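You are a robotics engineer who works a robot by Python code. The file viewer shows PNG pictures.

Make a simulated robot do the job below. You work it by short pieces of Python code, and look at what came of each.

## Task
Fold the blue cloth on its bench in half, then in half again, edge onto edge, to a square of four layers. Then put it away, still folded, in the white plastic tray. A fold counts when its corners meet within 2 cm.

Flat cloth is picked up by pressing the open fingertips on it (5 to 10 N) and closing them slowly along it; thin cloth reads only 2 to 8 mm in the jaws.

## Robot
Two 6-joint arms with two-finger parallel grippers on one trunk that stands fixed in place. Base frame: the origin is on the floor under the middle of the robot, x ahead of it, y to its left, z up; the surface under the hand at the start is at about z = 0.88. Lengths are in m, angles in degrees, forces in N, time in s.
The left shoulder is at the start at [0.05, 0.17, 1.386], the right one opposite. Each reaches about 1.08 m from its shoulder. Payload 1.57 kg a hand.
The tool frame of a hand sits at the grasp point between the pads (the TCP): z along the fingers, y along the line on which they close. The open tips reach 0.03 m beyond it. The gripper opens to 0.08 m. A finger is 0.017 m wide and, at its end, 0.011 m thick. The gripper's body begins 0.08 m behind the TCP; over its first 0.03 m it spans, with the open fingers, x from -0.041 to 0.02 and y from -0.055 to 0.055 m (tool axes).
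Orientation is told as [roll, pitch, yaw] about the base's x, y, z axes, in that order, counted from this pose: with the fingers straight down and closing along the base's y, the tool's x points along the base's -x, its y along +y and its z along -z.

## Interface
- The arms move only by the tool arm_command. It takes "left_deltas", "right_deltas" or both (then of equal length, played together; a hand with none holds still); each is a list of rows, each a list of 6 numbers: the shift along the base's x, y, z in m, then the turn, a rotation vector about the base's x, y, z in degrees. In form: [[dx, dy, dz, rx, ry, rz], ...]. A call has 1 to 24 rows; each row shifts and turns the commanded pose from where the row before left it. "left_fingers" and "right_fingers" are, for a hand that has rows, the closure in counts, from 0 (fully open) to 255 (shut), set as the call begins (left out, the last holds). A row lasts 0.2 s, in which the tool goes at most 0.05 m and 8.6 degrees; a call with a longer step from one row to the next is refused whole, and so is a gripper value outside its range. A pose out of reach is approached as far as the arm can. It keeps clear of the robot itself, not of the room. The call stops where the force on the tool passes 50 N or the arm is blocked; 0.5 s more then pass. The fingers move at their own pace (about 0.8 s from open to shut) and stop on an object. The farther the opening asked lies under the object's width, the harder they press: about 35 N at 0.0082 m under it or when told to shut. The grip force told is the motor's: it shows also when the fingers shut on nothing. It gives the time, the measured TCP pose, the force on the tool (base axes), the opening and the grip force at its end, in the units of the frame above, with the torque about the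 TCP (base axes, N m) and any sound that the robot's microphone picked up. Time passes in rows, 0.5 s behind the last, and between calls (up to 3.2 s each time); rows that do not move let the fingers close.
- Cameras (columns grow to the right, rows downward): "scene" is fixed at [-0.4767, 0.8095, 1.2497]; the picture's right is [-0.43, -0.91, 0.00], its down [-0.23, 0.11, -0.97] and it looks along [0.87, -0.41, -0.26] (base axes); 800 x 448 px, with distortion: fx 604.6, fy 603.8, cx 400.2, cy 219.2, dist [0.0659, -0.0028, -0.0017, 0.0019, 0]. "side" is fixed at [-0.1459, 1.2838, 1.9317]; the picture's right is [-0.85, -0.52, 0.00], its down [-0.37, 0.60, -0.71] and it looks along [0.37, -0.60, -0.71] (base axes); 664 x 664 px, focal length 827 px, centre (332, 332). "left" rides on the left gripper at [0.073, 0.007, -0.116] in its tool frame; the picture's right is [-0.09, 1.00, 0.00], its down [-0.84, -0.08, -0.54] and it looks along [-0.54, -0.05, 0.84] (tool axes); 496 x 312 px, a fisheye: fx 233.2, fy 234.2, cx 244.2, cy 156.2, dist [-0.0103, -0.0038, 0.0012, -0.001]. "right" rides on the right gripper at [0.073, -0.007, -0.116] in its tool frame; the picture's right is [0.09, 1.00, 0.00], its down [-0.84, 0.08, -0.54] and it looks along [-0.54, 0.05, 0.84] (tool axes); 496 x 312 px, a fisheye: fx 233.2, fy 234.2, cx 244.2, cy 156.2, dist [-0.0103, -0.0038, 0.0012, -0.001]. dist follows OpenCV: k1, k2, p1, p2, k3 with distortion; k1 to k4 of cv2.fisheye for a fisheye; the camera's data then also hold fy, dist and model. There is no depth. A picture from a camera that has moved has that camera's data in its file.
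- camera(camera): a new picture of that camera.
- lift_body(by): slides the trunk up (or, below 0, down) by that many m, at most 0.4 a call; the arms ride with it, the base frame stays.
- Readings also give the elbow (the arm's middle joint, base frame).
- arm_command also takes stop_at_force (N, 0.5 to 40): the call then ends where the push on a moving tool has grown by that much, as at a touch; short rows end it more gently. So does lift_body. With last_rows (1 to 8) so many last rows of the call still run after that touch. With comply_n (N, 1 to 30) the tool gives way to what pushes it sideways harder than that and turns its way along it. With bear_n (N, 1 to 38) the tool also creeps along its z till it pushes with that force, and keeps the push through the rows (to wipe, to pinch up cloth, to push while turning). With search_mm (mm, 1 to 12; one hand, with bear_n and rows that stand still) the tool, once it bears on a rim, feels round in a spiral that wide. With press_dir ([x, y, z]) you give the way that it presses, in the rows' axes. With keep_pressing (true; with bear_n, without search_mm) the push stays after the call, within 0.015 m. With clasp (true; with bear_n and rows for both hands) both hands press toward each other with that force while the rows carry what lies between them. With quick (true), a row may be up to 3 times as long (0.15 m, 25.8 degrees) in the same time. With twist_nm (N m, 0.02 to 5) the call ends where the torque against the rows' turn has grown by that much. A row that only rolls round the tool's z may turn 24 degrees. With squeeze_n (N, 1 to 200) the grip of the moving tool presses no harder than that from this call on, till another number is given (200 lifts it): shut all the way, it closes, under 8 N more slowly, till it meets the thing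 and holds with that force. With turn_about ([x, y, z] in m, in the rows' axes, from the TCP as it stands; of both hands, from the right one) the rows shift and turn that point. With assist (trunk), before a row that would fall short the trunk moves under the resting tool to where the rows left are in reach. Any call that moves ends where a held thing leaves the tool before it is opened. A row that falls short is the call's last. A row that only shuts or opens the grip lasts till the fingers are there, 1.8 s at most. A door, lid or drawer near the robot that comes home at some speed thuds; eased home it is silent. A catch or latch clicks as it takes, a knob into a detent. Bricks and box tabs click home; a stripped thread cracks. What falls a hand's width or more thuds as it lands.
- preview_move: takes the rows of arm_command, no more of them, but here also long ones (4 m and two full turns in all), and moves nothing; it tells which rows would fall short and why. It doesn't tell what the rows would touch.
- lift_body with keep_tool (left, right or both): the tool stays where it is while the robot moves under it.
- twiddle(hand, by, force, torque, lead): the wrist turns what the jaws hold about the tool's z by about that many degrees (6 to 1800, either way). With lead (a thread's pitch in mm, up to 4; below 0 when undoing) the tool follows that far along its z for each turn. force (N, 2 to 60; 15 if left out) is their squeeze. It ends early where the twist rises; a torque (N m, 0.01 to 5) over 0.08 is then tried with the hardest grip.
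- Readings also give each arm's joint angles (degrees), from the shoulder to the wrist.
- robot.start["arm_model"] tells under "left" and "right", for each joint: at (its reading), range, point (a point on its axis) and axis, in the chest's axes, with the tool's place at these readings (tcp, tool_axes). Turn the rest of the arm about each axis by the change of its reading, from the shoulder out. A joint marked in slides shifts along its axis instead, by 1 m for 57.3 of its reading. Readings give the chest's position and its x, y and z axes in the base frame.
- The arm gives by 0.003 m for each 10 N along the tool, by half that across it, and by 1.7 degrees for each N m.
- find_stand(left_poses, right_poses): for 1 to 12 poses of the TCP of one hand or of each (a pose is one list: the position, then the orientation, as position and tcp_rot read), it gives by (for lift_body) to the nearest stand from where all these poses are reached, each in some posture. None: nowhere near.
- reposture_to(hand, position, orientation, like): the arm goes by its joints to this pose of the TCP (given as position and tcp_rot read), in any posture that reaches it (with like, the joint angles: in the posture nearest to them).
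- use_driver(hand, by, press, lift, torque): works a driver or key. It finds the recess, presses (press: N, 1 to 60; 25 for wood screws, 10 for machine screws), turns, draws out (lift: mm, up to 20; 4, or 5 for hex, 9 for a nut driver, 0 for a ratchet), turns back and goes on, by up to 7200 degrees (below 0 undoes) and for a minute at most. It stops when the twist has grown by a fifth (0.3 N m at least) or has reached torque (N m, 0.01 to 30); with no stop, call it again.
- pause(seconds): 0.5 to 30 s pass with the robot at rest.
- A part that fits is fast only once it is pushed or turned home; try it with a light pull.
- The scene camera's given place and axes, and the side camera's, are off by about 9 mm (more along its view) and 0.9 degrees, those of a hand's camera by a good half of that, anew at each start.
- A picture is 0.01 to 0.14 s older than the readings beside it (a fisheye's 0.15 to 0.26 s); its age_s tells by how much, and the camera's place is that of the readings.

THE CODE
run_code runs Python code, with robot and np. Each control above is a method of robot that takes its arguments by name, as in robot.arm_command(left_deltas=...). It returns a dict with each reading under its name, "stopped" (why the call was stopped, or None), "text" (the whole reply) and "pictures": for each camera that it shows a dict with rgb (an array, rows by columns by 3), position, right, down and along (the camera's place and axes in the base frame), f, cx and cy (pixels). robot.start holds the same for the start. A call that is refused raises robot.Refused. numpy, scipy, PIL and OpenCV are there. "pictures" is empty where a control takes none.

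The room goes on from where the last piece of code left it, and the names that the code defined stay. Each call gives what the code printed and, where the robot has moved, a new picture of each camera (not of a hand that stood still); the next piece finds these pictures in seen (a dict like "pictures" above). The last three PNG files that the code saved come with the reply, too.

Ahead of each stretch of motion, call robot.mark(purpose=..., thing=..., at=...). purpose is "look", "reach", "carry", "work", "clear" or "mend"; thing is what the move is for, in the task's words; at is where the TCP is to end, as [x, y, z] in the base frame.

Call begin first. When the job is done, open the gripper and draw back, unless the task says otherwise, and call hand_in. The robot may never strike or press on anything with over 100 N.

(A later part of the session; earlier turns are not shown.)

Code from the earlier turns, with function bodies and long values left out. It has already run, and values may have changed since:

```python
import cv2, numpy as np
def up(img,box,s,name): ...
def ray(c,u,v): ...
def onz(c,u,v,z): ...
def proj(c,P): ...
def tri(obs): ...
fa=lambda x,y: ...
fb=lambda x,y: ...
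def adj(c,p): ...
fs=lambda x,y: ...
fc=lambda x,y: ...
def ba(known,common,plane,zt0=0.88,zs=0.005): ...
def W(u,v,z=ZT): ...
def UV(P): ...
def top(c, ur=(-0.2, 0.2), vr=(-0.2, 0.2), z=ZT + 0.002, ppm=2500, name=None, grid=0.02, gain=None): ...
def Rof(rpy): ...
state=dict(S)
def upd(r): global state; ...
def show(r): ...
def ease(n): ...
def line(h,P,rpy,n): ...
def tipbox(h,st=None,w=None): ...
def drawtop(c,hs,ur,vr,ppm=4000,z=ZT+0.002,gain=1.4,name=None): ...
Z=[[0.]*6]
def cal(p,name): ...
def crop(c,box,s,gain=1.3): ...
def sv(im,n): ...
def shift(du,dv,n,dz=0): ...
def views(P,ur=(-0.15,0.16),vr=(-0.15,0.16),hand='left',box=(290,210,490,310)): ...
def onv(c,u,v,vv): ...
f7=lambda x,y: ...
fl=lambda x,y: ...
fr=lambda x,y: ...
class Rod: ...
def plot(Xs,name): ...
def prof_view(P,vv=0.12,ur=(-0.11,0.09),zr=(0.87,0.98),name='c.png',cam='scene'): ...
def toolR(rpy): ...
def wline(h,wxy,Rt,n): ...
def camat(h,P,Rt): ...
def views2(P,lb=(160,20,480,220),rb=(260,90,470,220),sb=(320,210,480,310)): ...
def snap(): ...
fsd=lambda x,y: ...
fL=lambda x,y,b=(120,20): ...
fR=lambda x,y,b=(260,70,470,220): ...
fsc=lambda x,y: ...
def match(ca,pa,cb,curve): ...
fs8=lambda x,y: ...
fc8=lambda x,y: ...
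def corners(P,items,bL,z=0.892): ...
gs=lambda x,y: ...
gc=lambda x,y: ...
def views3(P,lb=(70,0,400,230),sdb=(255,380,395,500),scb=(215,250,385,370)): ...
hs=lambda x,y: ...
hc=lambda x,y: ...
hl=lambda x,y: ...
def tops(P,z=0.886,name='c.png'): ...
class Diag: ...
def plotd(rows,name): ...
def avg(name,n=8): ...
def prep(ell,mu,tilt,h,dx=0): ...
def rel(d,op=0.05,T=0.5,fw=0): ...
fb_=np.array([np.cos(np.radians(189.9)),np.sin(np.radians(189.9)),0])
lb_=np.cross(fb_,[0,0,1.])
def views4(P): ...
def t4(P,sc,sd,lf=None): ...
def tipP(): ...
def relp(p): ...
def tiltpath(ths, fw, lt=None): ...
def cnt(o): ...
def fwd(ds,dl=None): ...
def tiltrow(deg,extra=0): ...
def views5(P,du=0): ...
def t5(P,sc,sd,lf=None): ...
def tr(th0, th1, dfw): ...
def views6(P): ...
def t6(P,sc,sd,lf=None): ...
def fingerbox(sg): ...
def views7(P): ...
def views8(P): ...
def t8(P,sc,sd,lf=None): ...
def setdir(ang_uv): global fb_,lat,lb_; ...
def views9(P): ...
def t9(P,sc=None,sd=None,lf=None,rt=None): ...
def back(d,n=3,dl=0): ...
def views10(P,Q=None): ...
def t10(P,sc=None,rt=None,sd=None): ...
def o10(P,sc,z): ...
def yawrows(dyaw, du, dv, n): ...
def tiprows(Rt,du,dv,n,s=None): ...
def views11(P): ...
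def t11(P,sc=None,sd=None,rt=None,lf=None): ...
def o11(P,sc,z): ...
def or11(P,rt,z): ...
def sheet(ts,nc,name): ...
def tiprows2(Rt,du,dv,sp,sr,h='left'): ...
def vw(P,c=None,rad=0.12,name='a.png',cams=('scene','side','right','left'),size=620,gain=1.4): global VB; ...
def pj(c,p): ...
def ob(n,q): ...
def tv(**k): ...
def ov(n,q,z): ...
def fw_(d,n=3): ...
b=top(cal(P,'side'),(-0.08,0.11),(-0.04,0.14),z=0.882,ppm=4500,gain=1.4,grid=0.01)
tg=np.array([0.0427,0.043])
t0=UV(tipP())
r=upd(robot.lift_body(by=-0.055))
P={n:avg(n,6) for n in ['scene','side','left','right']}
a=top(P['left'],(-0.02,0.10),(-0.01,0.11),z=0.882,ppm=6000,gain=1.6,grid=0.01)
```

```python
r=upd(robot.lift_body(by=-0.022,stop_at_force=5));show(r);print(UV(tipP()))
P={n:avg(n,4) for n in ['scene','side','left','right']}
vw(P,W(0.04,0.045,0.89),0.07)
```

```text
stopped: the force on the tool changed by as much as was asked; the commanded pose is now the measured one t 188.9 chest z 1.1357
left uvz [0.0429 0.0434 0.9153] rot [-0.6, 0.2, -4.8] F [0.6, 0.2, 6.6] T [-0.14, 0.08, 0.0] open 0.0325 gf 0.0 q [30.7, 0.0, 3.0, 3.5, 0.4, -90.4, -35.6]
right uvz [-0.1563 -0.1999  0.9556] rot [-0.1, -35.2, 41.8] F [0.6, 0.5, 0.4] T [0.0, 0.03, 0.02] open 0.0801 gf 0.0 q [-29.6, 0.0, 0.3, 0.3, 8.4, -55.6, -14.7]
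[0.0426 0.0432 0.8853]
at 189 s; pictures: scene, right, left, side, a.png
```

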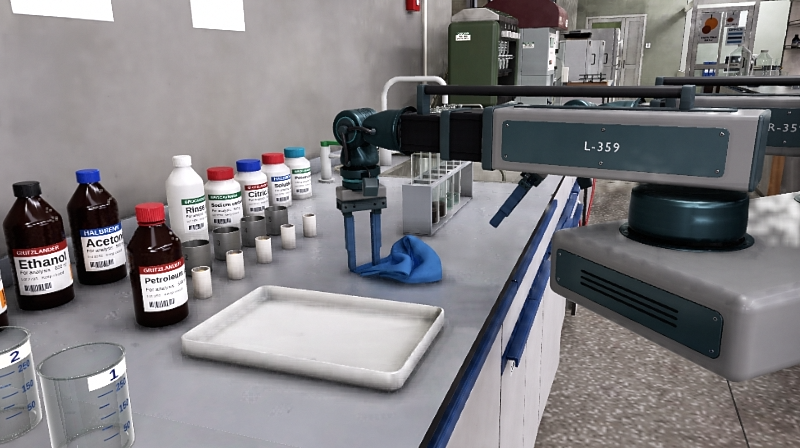

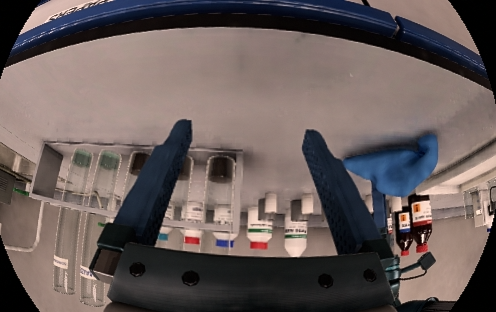

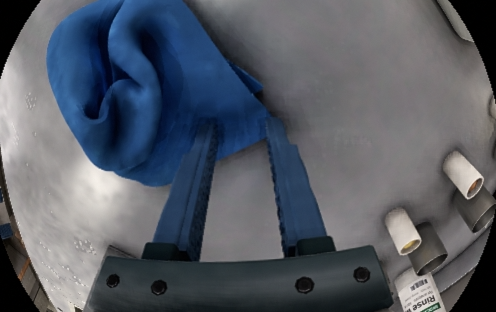

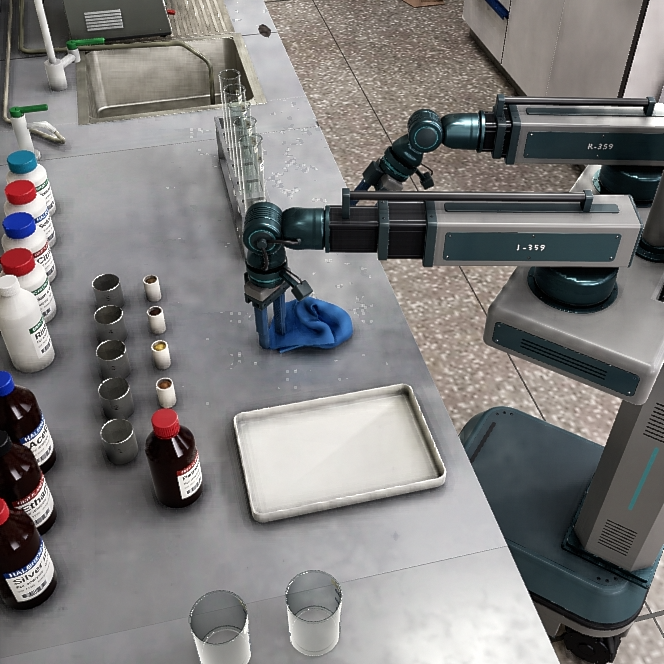

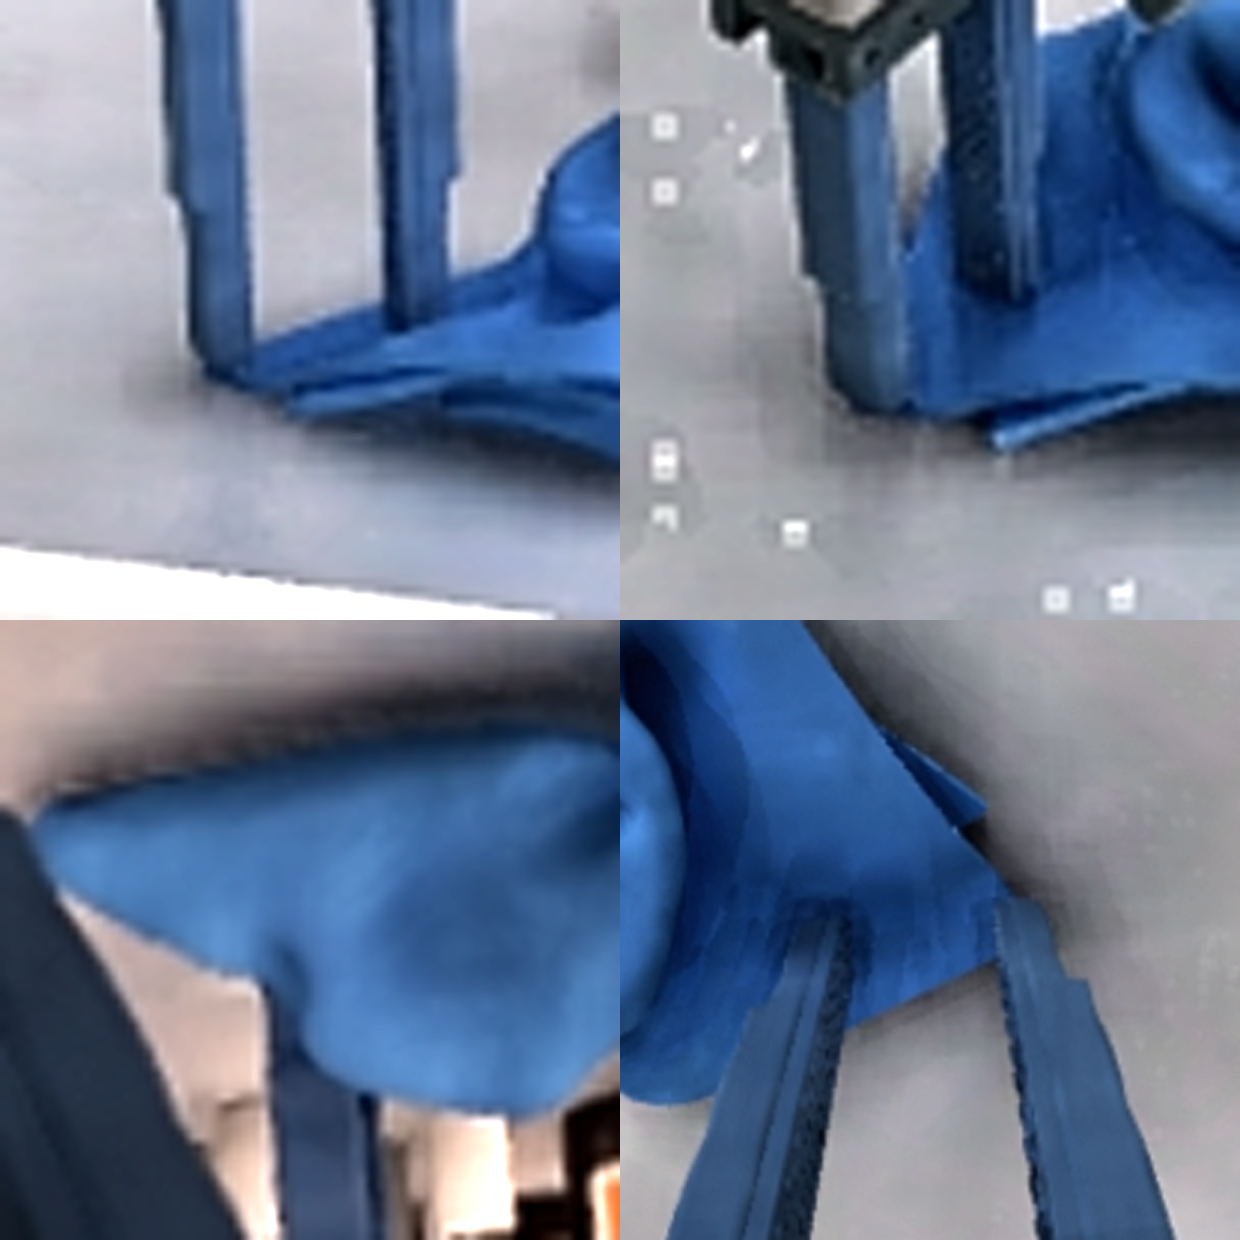

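```python
setdir(223)
r=upd(robot.arm_command(left_deltas=[tr(0,2.2,0),tr(2.2,4.4,0)]));show(r);print(UV(tipP()))
r=upd(robot.lift_body(by=-0.005,stop_at_force=max(2.0,6.0-r['left_contact_force'][2])));show(r);print(UV(tipP()))
T=np.array(r['left_wrist_torque']);F=np.array(r['left_contact_force']);print('lever fwd',(T@lb_)/F[2])
```

```text
stopped: None t 189.6 chest z 1.1358
left uvz [0.045  0.0421 0.9139] rot [-4.7, 0.0, -4.9] F [-0.9, -0.4, 1.5] T [0.04, 0.02, -0.02] open 0.0325 gf 0.1 q [32.3, 0.0, 3.3, 3.8, 3.7, -92.8, -37.1]
right uvz [-0.1561 -0.1998  0.9555] rot [-0.1, -35.2, 41.8] F [0.4, 0.4, 0.0] T [0.01, -0.02, -0.03] open 0.0801 gf 0.0 q [-29.6, 0.0, 0.3, 0.3, 8.4, -55.6, -14.8]
[0.0432 0.0404 0.884 ]
stopped: the force on the tool changed by as much as was asked; the commanded pose is now the measured one t 190.5 chest z 1.1339
left uvz [0.0442 0.043  0.9143] rot [-4.5, 0.0, -4.9] F [0.2, 0.9, 3.9] T [0.08, -0.02, -0.01] open 0.0325 gf 0.3 q [32.2, 0.0, 3.3, 3.7, 3.5, -92.6, -37.0]
right uvz [-0.1559 -0.2006  0.9528] rot [-0.1, -35.2, 41.8] F [0.2, 0.6, -1.0] T [0.0, 0.02, 0.0] open 0.0801 gf 0.2 q [-29.5, 0.0, 0.3, 0.3, 8.4, -55.7, -14.8]
[0.0425 0.0414 0.8844]
lever fwd -0.020915346152238334
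at 191 s; pictures: scene, left, side
```

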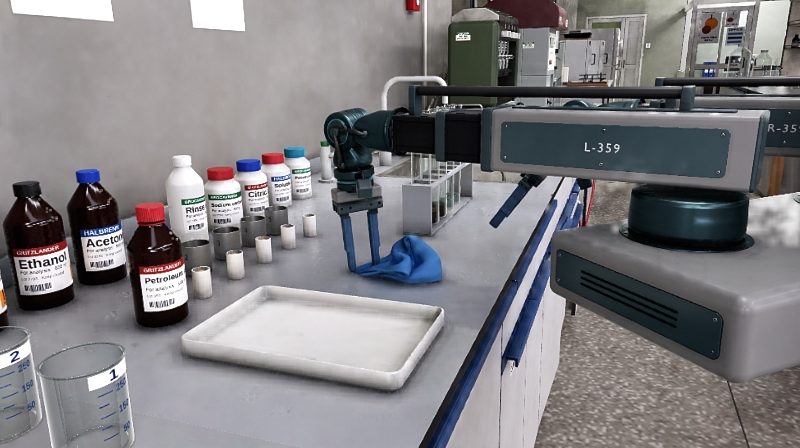

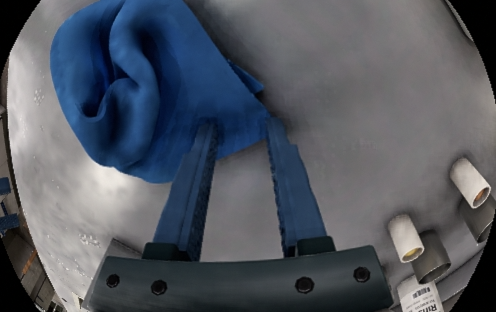

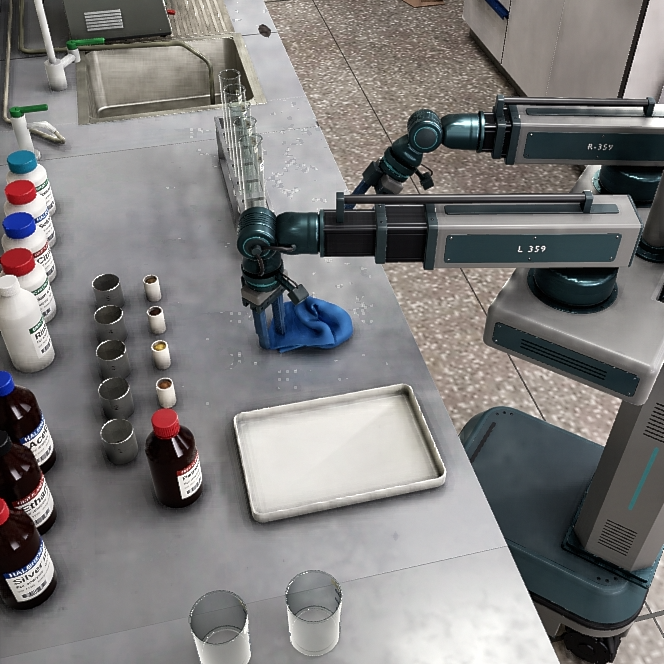

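```python
r=upd(robot.lift_body(by=-0.001));show(r)
r=upd(robot.arm_command(left_deltas=Z*6,left_fingers=255,squeeze_n=7));show(r)
r=upd(robot.arm_command(left_deltas=Z*2,left_fingers=255,squeeze_n=22));show(r)
P={n:avg(n,4) for n in ['scene','side','left','right']}
vw(P,W(0.04,0.045,0.89),0.07)
```

```text
stopped: None t 191.2 chest z 1.1334
left uvz [0.0442 0.043  0.9138] rot [-4.3, 0.0, -5.0] F [1.8, 1.3, 14.5] T [0.19, -0.01, -0.04] open 0.0325 gf 0.1 q [32.2, 0.0, 3.3, 3.8, 3.5, -92.6, -37.0]
right uvz [-0.1561 -0.2017  0.9542] rot [-0.1, -35.3, 41.8] F [-0.1, 0.0, -0.5] T [-0.03, 0.02, -0.02] open 0.0801 gf 0.1 q [-29.5, 0.0, 0.3, 0.3, 8.4, -55.6, -14.8]
stopped: None t 194.6 chest z 1.1332
left uvz [0.0435 0.0418 0.9138] rot [-4.8, 0.2, -4.8] F [1.2, -2.0, 12.7] T [-0.08, 0.02, 0.04] open 0.0079 gf 8.6 q [32.2, 0.0, 3.3, 3.8, 3.7, -93.0, -37.1]
right uvz [-0.1564 -0.2016  0.9539] rot [-0.1, -35.3, 41.8] F [0.5, -0.9, 0.4] T [-0.04, 0.01, 0.0] open 0.0801 gf 0.1 q [-29.6, 0.0, 0.3, 0.3, 8.4, -55.6, -14.8]
stopped: None t 195.7 chest z 1.1332
left uvz [0.0435 0.0419 0.9139] rot [-5.0, 0.1, -4.7] F [-0.6, -1.0, 11.8] T [-0.14, 0.1, 0.02] open 0.0049 gf 20.3 q [32.3, 0.0, 3.3, 3.8, 3.8, -93.0, -37.0]
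right uvz [-0.1565 -0.2014  0.954 ] rot [-0.1, -35.3, 41.8] F [-0.2, 0.1, 0.0] T [0.02, 0.01, -0.03] open 0.0801 gf 0.1 q [-29.6, 0.0, 0.3, 0.3, 8.4, -55.6, -14.8]
at 196 s; pictures: scene, left, side, a.png
```

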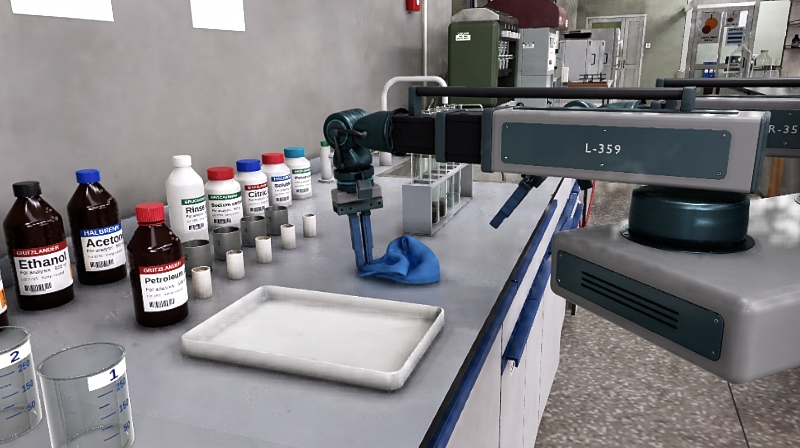

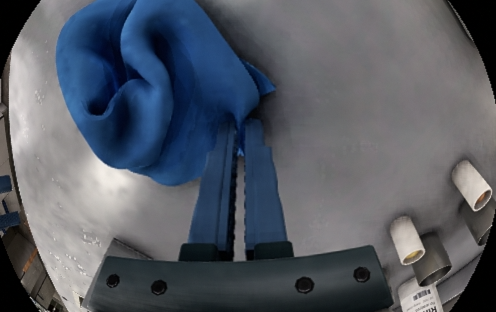

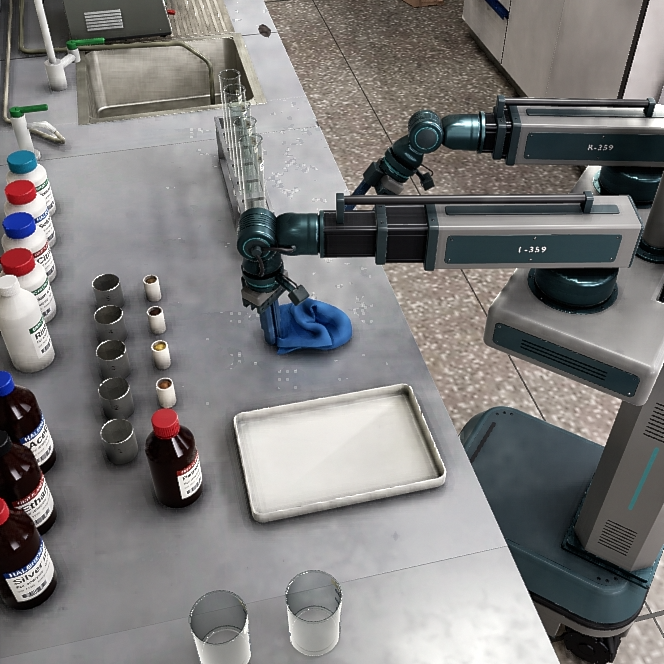

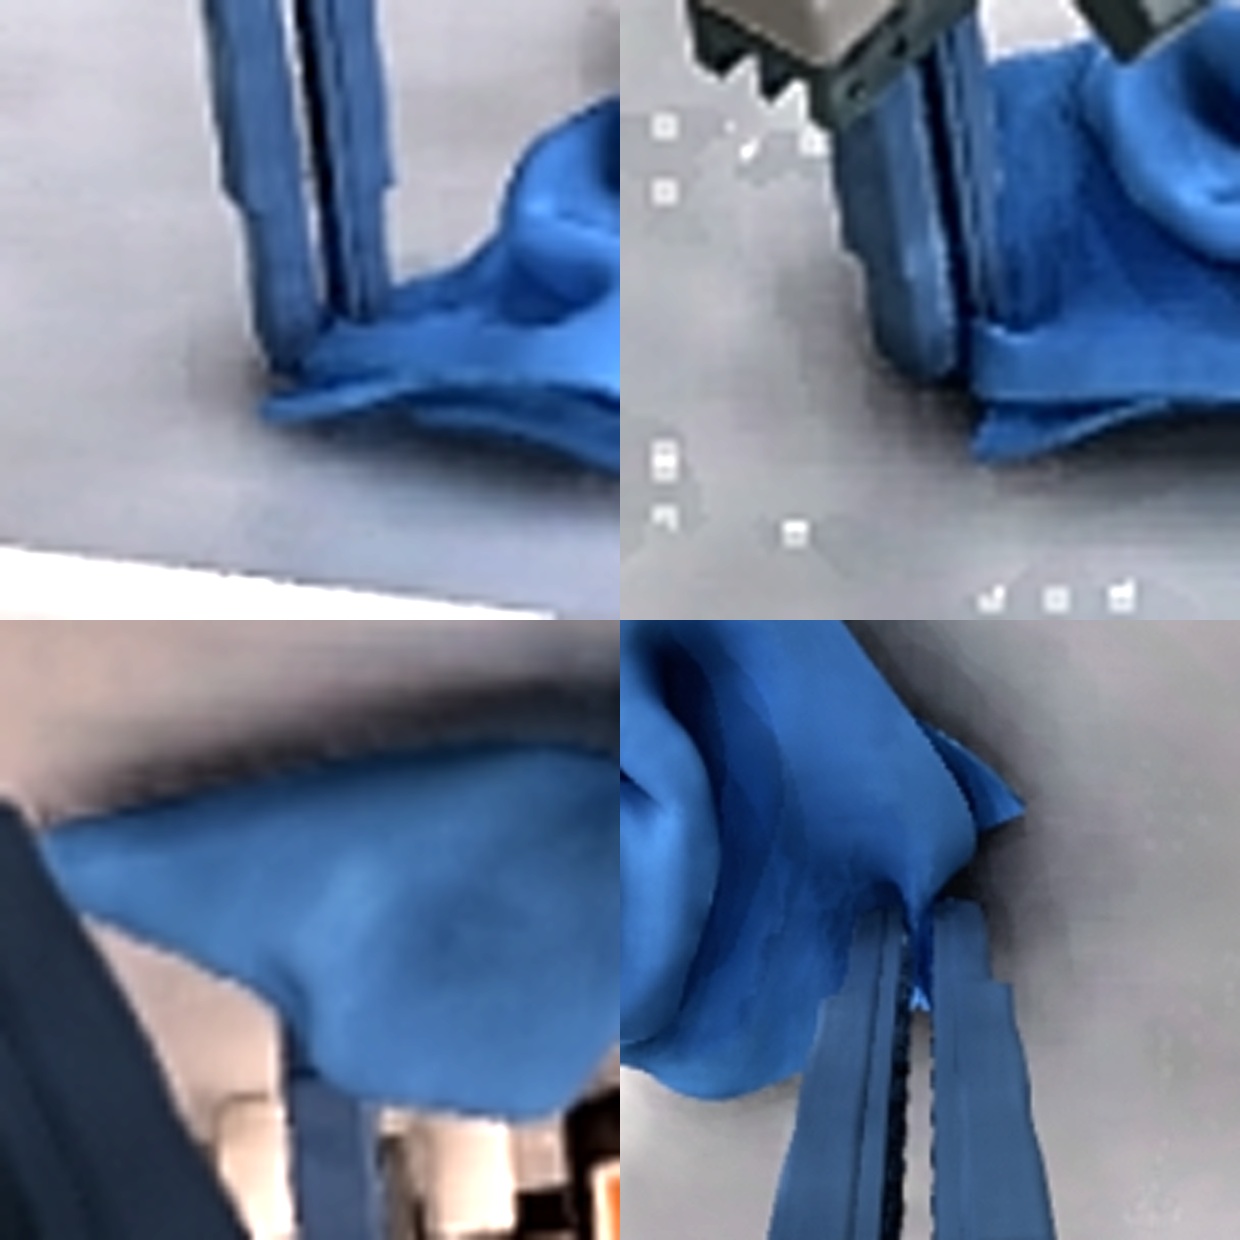

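```python
robot.mark(purpose="mend",thing="blue cloth",at=[float(x) for x in W(0.043,0.042,1.23)])
r=upd(robot.lift_body(by=0.32));show(r);print(UV(tipP()),r['trunk travel left (down, up)'])
P={n:avg(n,4) for n in ['scene','side','left','right']}
vw(P,tipP()-[0,0,0.16],0.2)
```

```text
stopped: None t 199.8 chest z 1.453
left uvz [0.0448 0.0434 1.2333] rot [-4.7, -0.1, -4.8] F [0.7, 0.1, -0.5] T [-0.02, -0.01, -0.02] open 0.0048 gf 20.1 q [32.3, 0.0, 3.3, 3.7, 3.7, -92.6, -37.1]
right uvz [-0.1554 -0.2002  1.2732] rot [-0.1, -35.2, 41.8] F [-0.2, 0.0, 0.1] T [0.04, -0.02, 0.0] open 0.0801 gf 0.0 q [-29.6, 0.0, 0.3, 0.3, 8.4, -55.6, -14.7]
[0.0431 0.0417 1.2034] [-0.959, 0.011]
at 201 s; pictures: scene, right, left, side, a.png
```

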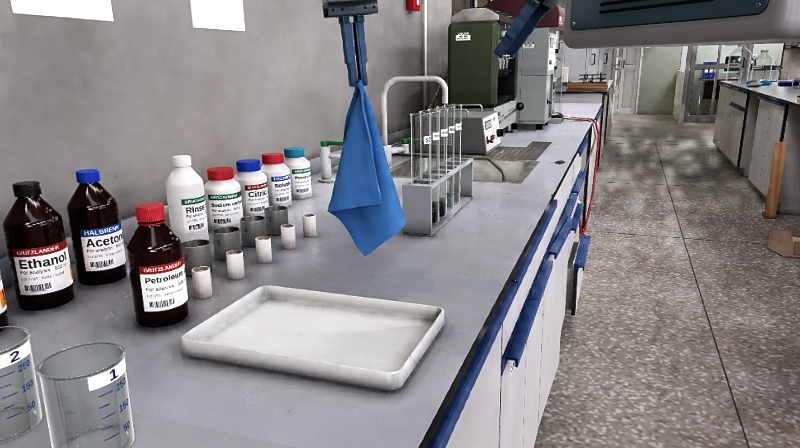

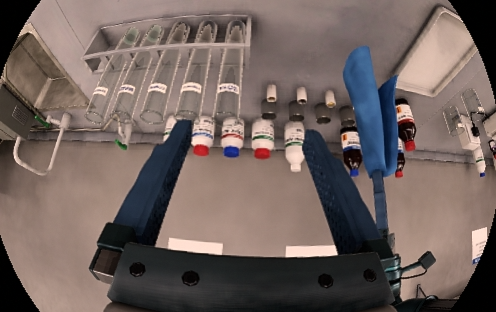

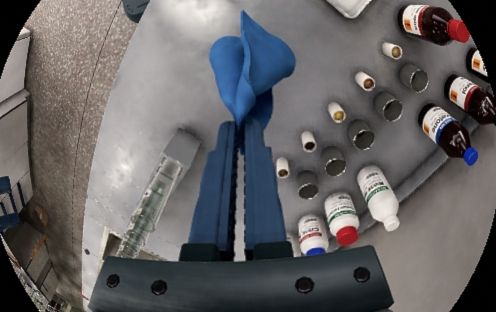

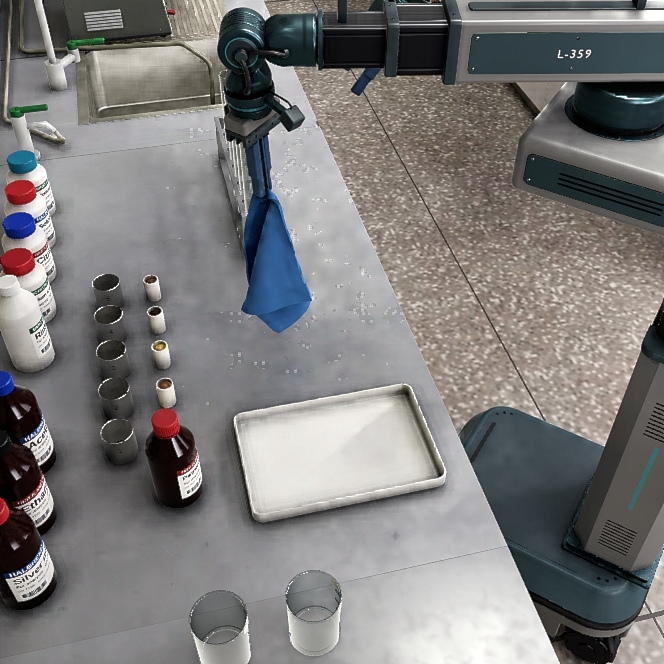

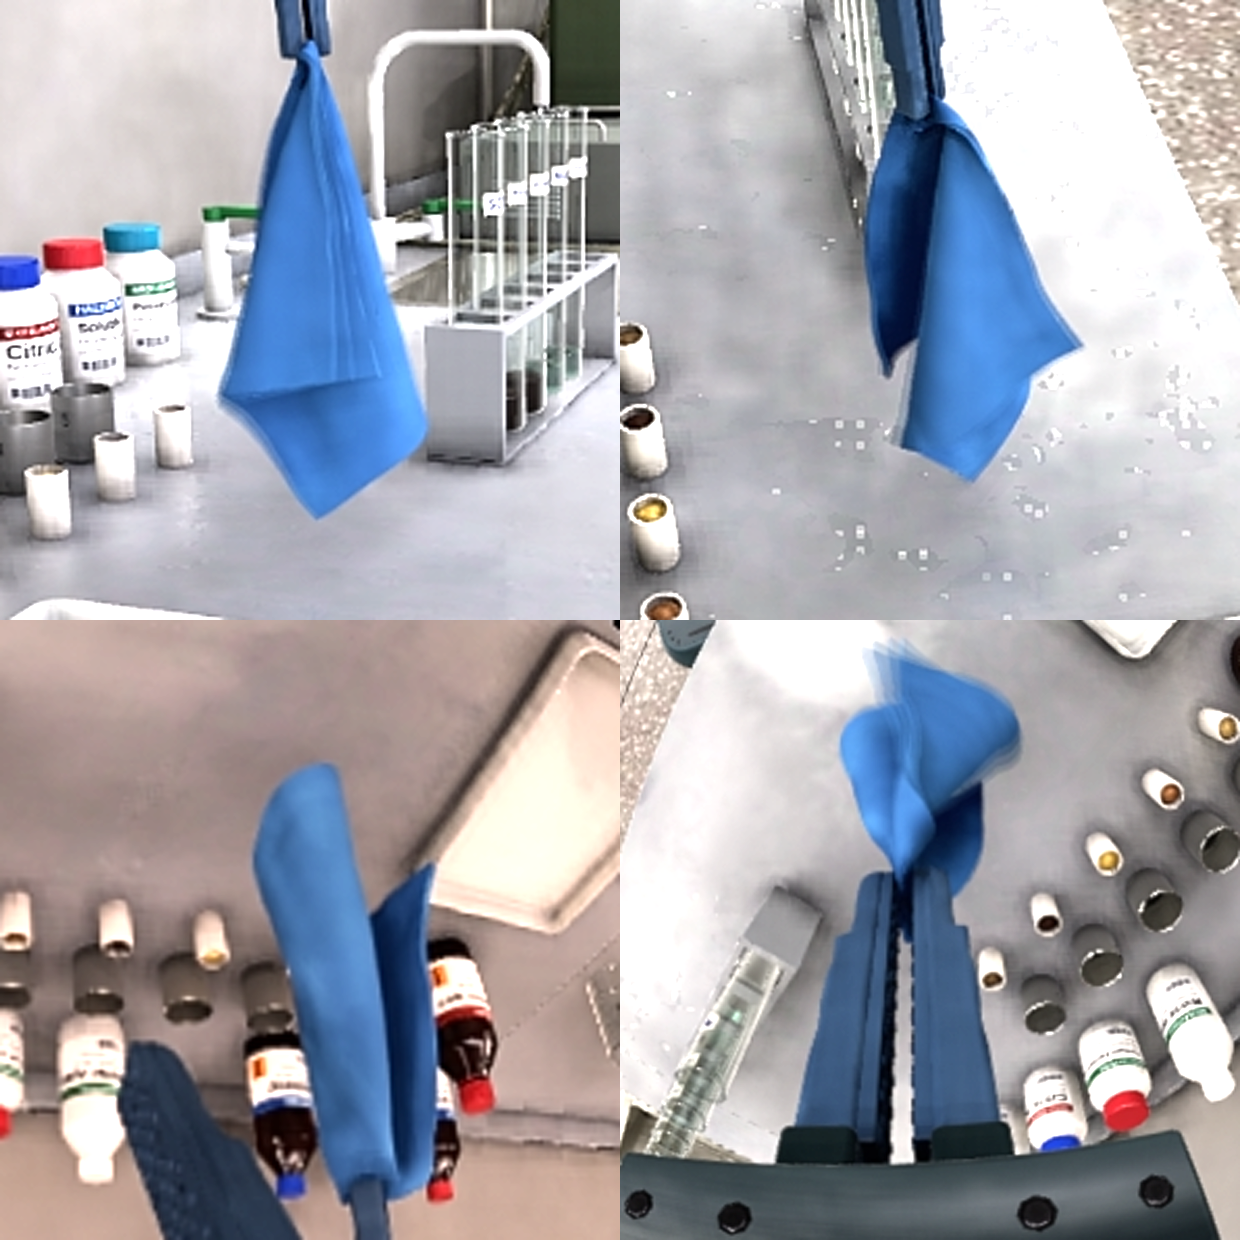

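```python
r=upd(robot.pause(seconds=1.0))
P={n:avg(n,6) for n in ['scene','side','left','right']}
vw(P,tipP()-[0,0,0.16],0.19,size=700)
```

```text
at 207 s; pictures: scene, side, a.png
```

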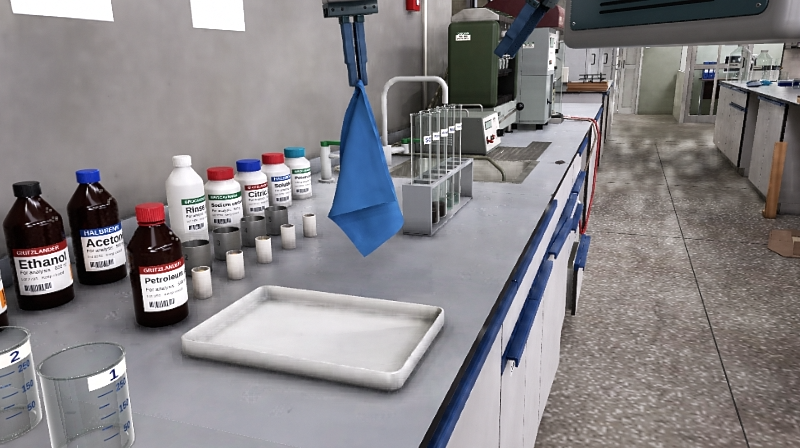

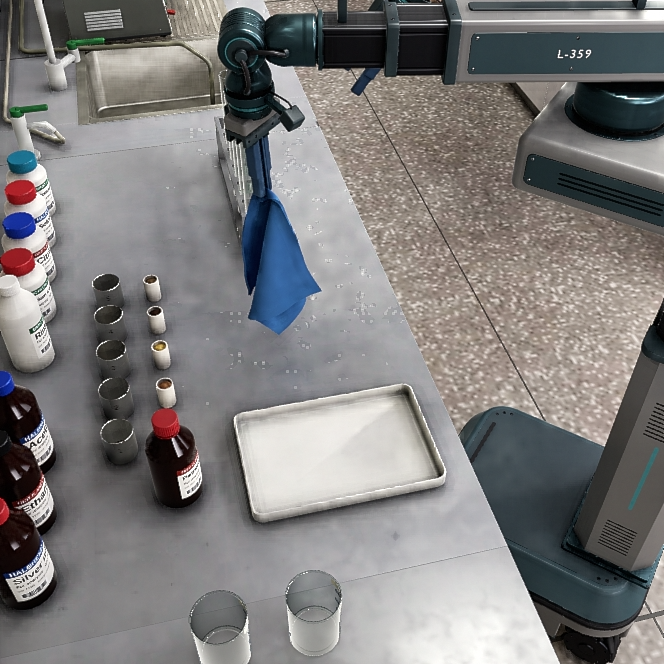

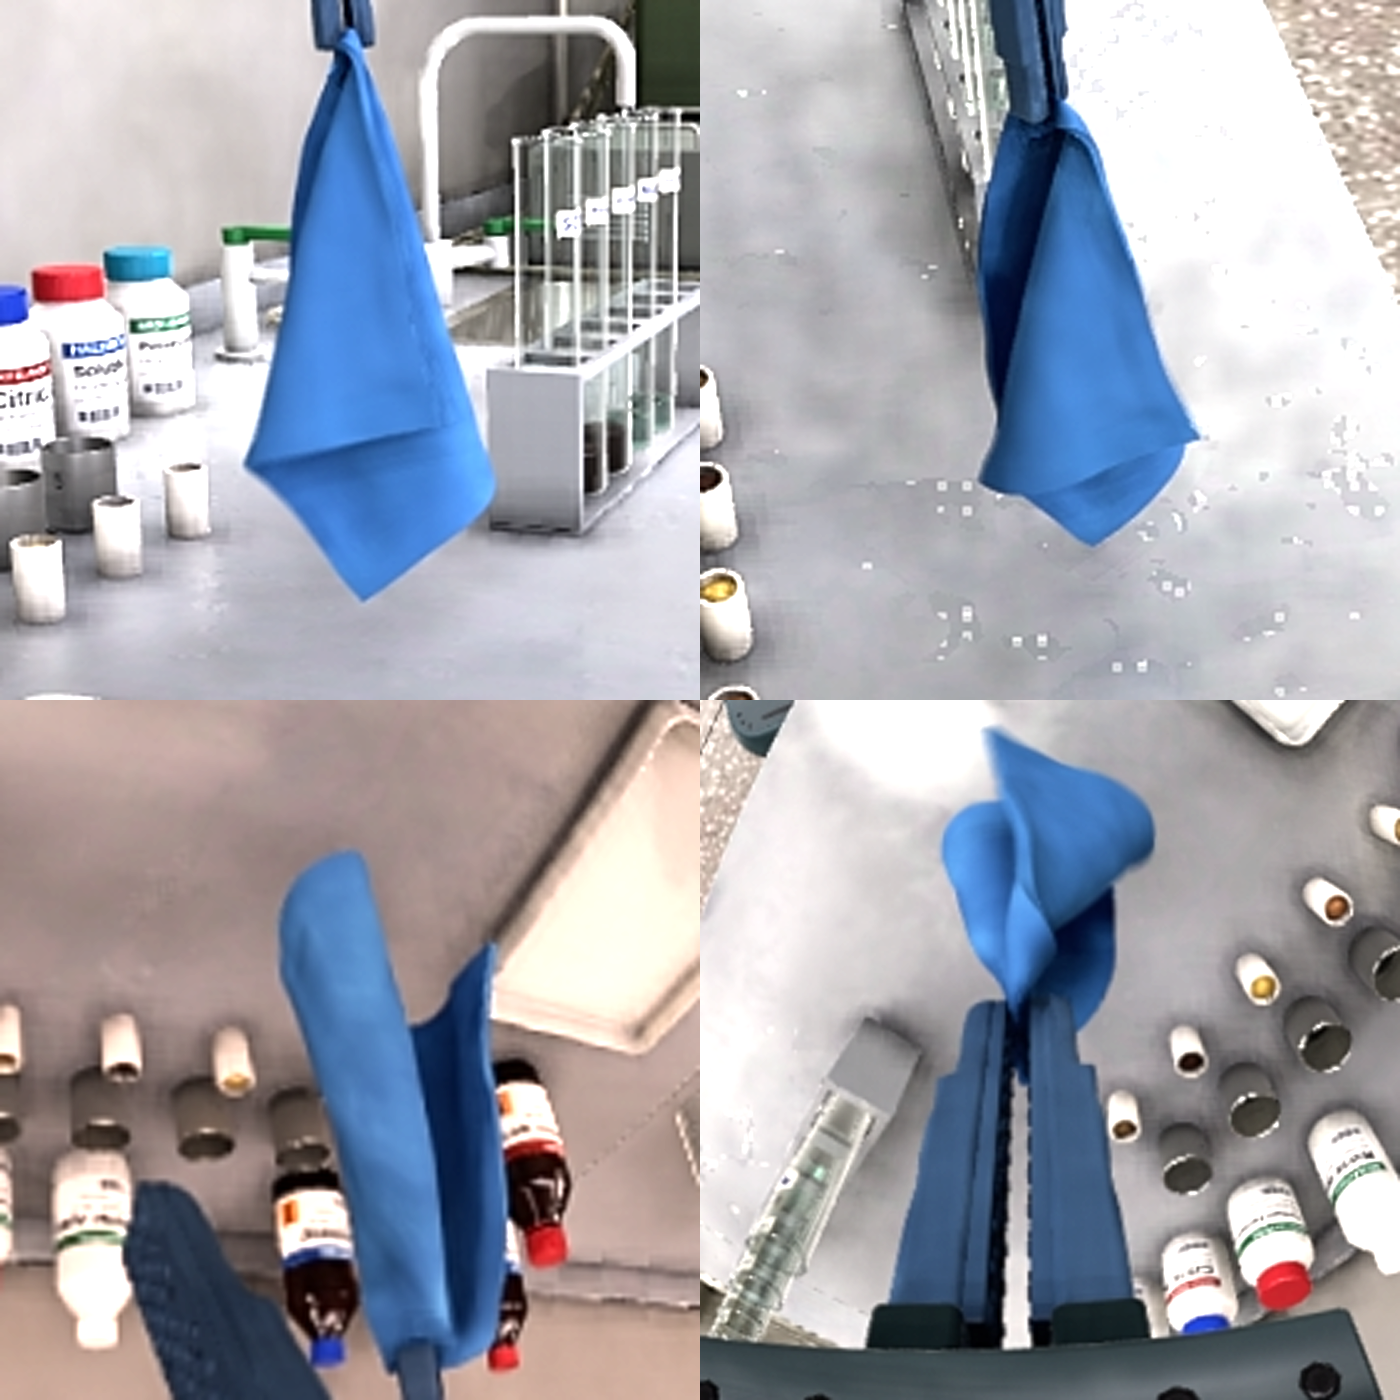

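```python
t0=UV(tipP())
for nm,k in [('c2',dict(scene=(450,427),side=(1199,437),right=(493,943),left=(985,728))),('c3',dict(scene=(363,601),side=(1092,546))),('lobeA',dict(scene=(245,467),side=(980,483),left=(1152,830))),('lobeB',dict(scene=(493,495),side=(1185,450),left=(945,840)))]:
    p,e=tv(**k);print(nm,p,p-t0,e)
am=robot.start['arm_model']
for h in('left','right'):
    print(h)
    for k,v in am[h].items(): print(' ',k,v)
print(state['chest position'],state['chest axes'])
```

```text
c2 [-0.0351  0.0902  1.0184] [-0.0782  0.0485 -0.1849] [0.0018, 0.0085, 0.0021, 0.0073]
c3 [0.0307 0.0605 0.9118] [-0.0124  0.0188 -0.2915] [0.0016, 0.0016]
lobeA [0.0804 0.0961 0.9937] [ 0.0373  0.0544 -0.2096] [0.0038, 0.0128, 0.0114]
lobeB [-0.0267  0.0143  0.9556] [-0.0698 -0.0274 -0.2477] [0.0086, 0.0144, 0.0084]
left
  at [0.0, 0.01, 8.47, 11.1, -0.01, -89.96, 0.03]
  range [[-107.0, 107.0], [0.0, 0.0], [0.0, 14.0], [0.0, 14.0], [-164.0, 164.0], [-115.0, 115.0], [-172.0, 172.0]]
  point [[0.0479, 0.1696, -0.1091], [0.0477, 0.1695, 0.0009], [0.4755, 0.1695, 0.0016], [0.6893, 0.1695, 0.0019], [0.6893, 0.1695, 0.0019], [0.7893, 0.1695, 0.0021], [0.7895, 0.1695, -0.0629]]
  axis [[-0.0017, -0.0003, 1.0], [0.0, 0.0, 0.0], [1.0, -0.0001, 0.0017], [1.0, -0.0001, 0.0017], [-1.0, 0.0001, -0.0017], [-0.0001, -1.0, -0.0005], [-0.0023, -0.0005, 1.0]]
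  slides [False, False, True, True, False, False, False]
  tcp [0.7898, 0.1696, -0.2179]
  tool_axes [[-1.0, -0.0004, -0.0024], [-0.0004, 1.0, 0.0005], [0.0023, 0.0005, -1.0]]
right
  at [-17.9, 0.01, 7.59, 9.64, -0.02, -89.97, 17.9]
  range [[-107.0, 107.0], [0.0, 0.0], [0.0, 14.0], [0.0, 14.0], [-164.0, 164.0], [-115.0, 115.0], [-172.0, 172.0]]
  point [[0.0479, -0.1704, -0.1093], [0.0477, -0.1705, 0.0007], [0.4403, -0.0437, 0.0014], [0.6194, 0.0142, 0.0018], [0.6194, 0.0142, 0.0018], [0.7146, 0.0449, 0.0019], [0.7147, 0.0449, -0.0631]]
  axis [[0.0017, 0.0003, -1.0], [0.0, 0.0, 0.0], [0.9516, 0.3073, 0.0017], [0.9516, 0.3073, 0.0017], [0.9516, 0.3073, 0.0017], [0.3073, -0.9516, 0.0005], [0.0023, 0.0002, -1.0]]
  slides [False, False, True, True, False, False, False]
  tcp [0.7151, 0.0449, -0.2181]
  tool_axes [[-1.0, 0.0, -0.0023], [0.0, 1.0, 0.0002], [0.0023, 0.0002, -1.0]]
[0.0008, 0.0007, 1.4529] [[1.0, 0.0, -0.0008], [0.0, 1.0, -0.0007], [0.0008, 0.0007, 1.0]]
at 207 s; pictures: none, as the robot has not moved
```

```python
t0=UV(tipP());n=14
rows,Tt=tiprows2(Rof([0,0,-75]),-0.092-t0[0],-0.055-t0[1],ease(n),ease(n))
pv=robot.preview_move(left_deltas=rows)['text'];print(pv,Tt[-1])
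if 'every row' in pv:
    robot.mark(purpose="mend",thing="blue cloth",at=[float(x) for x in W(0.11,0.115,0.95)])
    r=upd(robot.arm_command(left_deltas=rows))
    r=upd(robot.lift_body(by=-0.045));show(r);print(UV(tipP()))
    P={n:avg(n,3) for n in ['scene','side','left','right']}
    vw(P,tipP()-[0,0,0.15],0.19,size=700)
```

```text
every row is in reach [-0.092  -0.055   1.2025]
stopped: None t 215.0 chest z 1.4075
left uvz [-0.0925 -0.0563  1.1868] rot [0.2, -0.1, -75.1] F [0.3, 0.2, -0.3] T [0.0, 0.03, 0.09] open 0.0043 gf 18.8 q [13.5, 0.0, 0.2, 0.6, 0.0, -89.8, -88.6]
right uvz [-0.1558 -0.2009  1.2268] rot [-0.1, -35.3, 41.8] F [0.2, 0.6, 0.1] T [0.02, -0.01, 0.02] open 0.0801 gf 0.1 q [-29.5, 0.0, 0.3, 0.3, 8.5, -55.6, -14.9]
[-0.0924 -0.0564  1.1568]
at 216 s; pictures: scene, right, left, side, a.png
```

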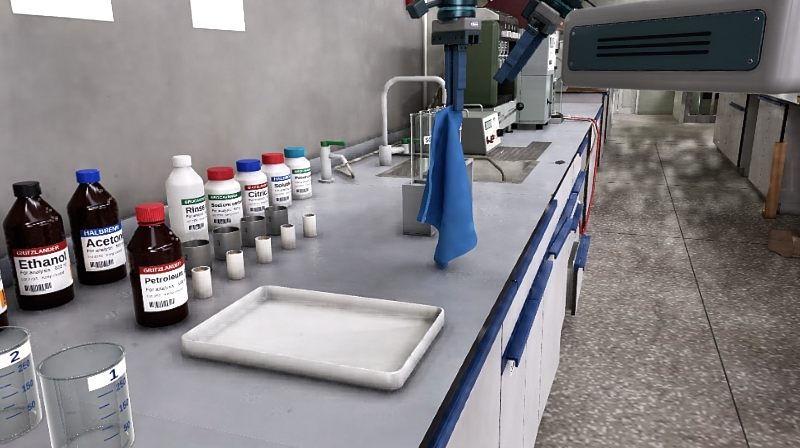

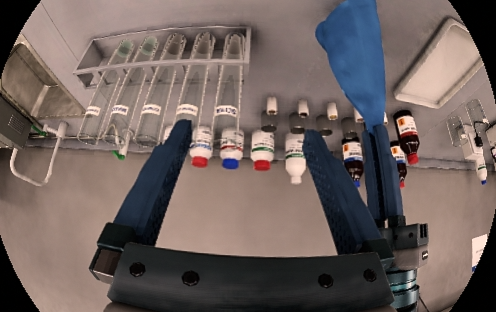

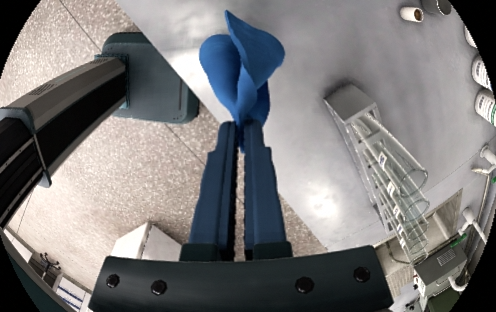

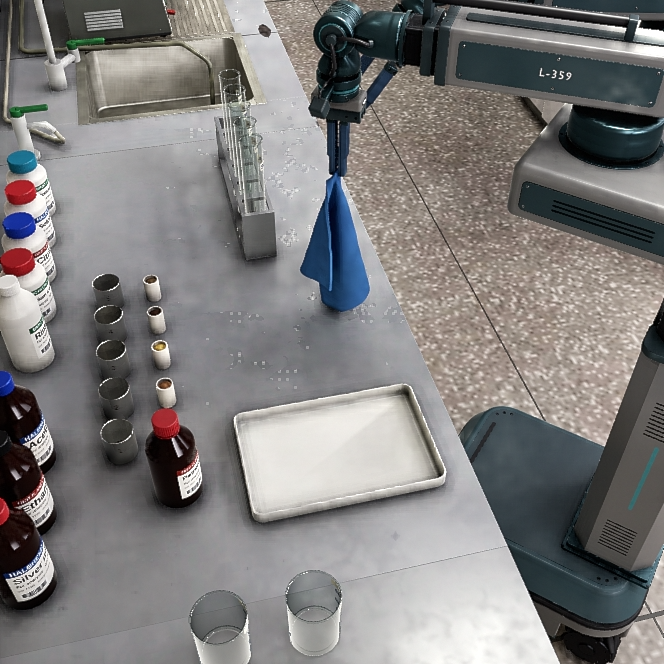

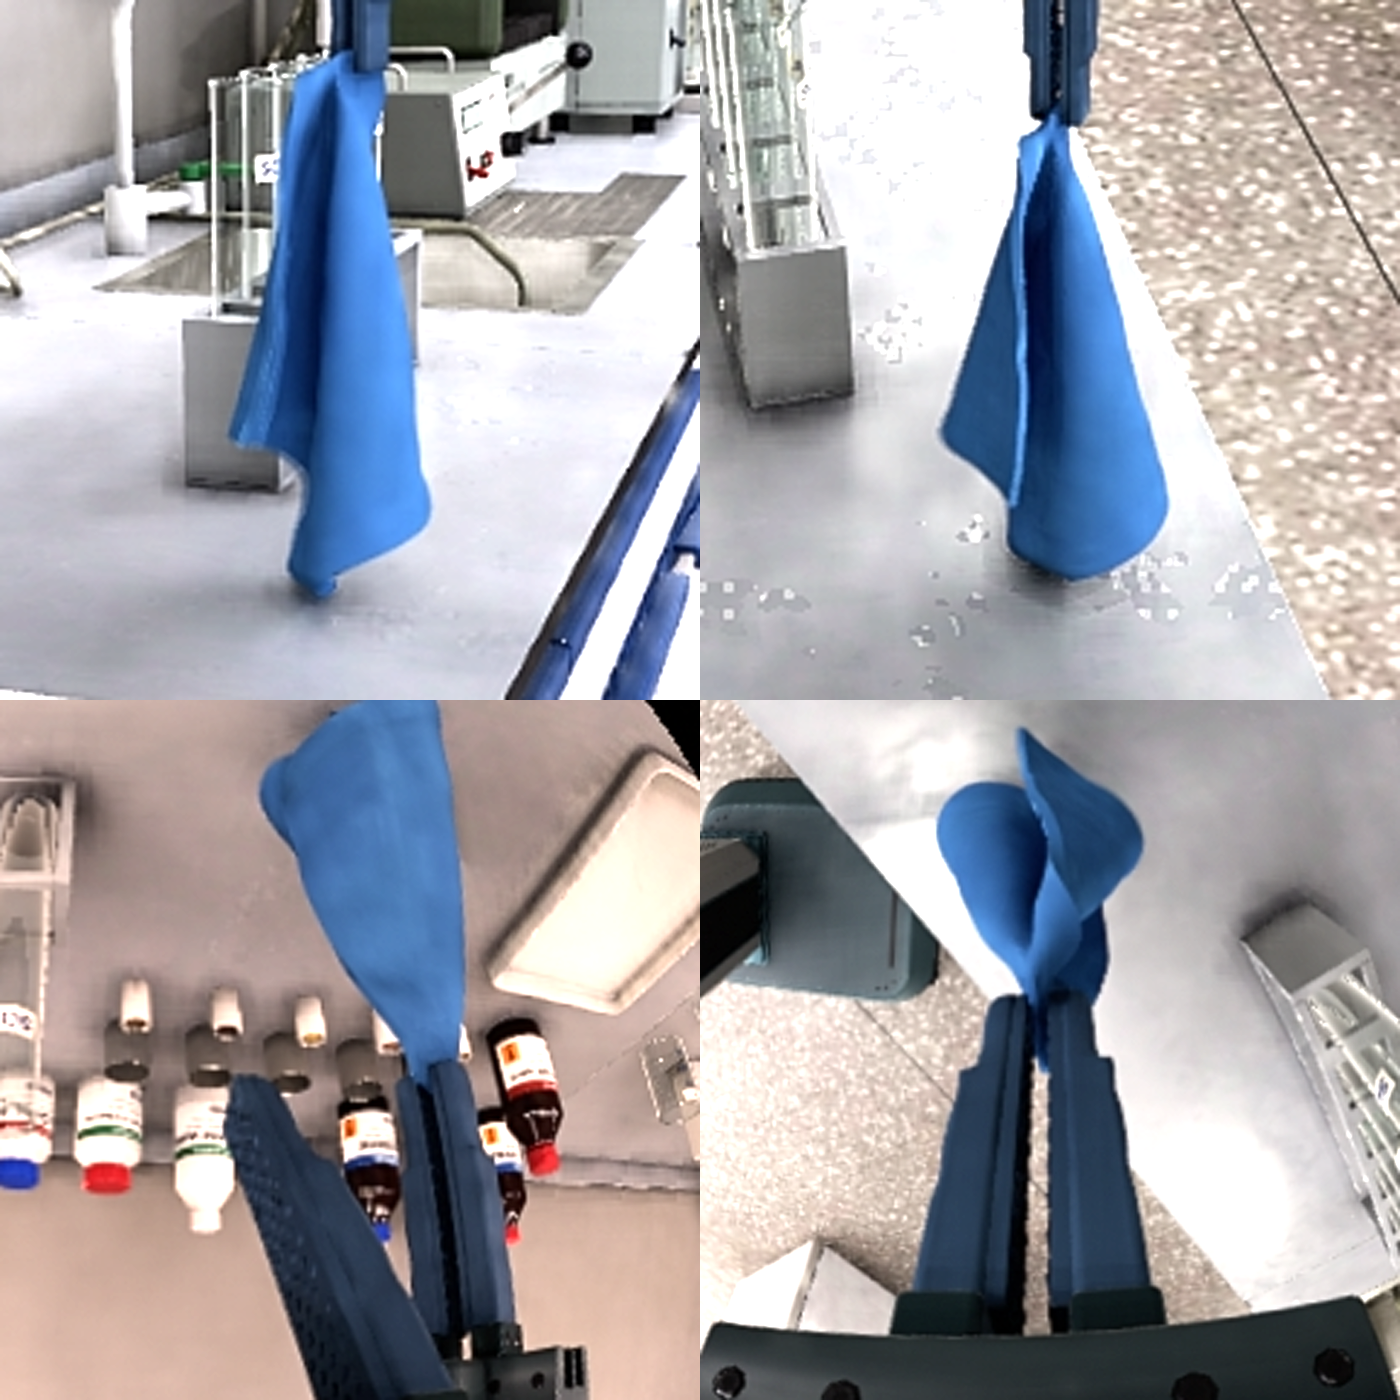

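```python
setdir(220)
for d,dz in [(0.055,-0.05),(0.06,-0.055),(0.055,-0.05)]:
    r=upd(robot.arm_command(left_deltas=back(d,4)))
    r=upd(robot.lift_body(by=dz))
r=upd(robot.arm_command(left_deltas=back(0.045,3)));show(r);print(UV(tipP()))
P={n:avg(n,3) for n in ['scene','side','left','right']}
vw(P,W(0,0,0.92),0.2,size=700)
```

```text
stopped: None t 226.2 chest z 1.2522
left uvz [0.0719 0.0825 1.0318] rot [0.2, -0.1, -75.1] F [0.0, 0.6, 0.0] T [0.02, -0.02, 0.03] open 0.0043 gf 18.8 q [35.4, 0.0, 3.6, 4.0, 0.1, -89.9, -110.5]
right uvz [-0.1557 -0.2017  1.0733] rot [-0.1, -35.2, 41.8] F [0.9, 0.5, 0.4] T [0.02, 0.02, -0.01] open 0.0801 gf 0.0 q [-29.5, 0.0, 0.3, 0.3, 8.4, -55.6, -14.8]
[0.072  0.0824 1.0018]
at 226 s; pictures: scene, right, left, side, a.png
```

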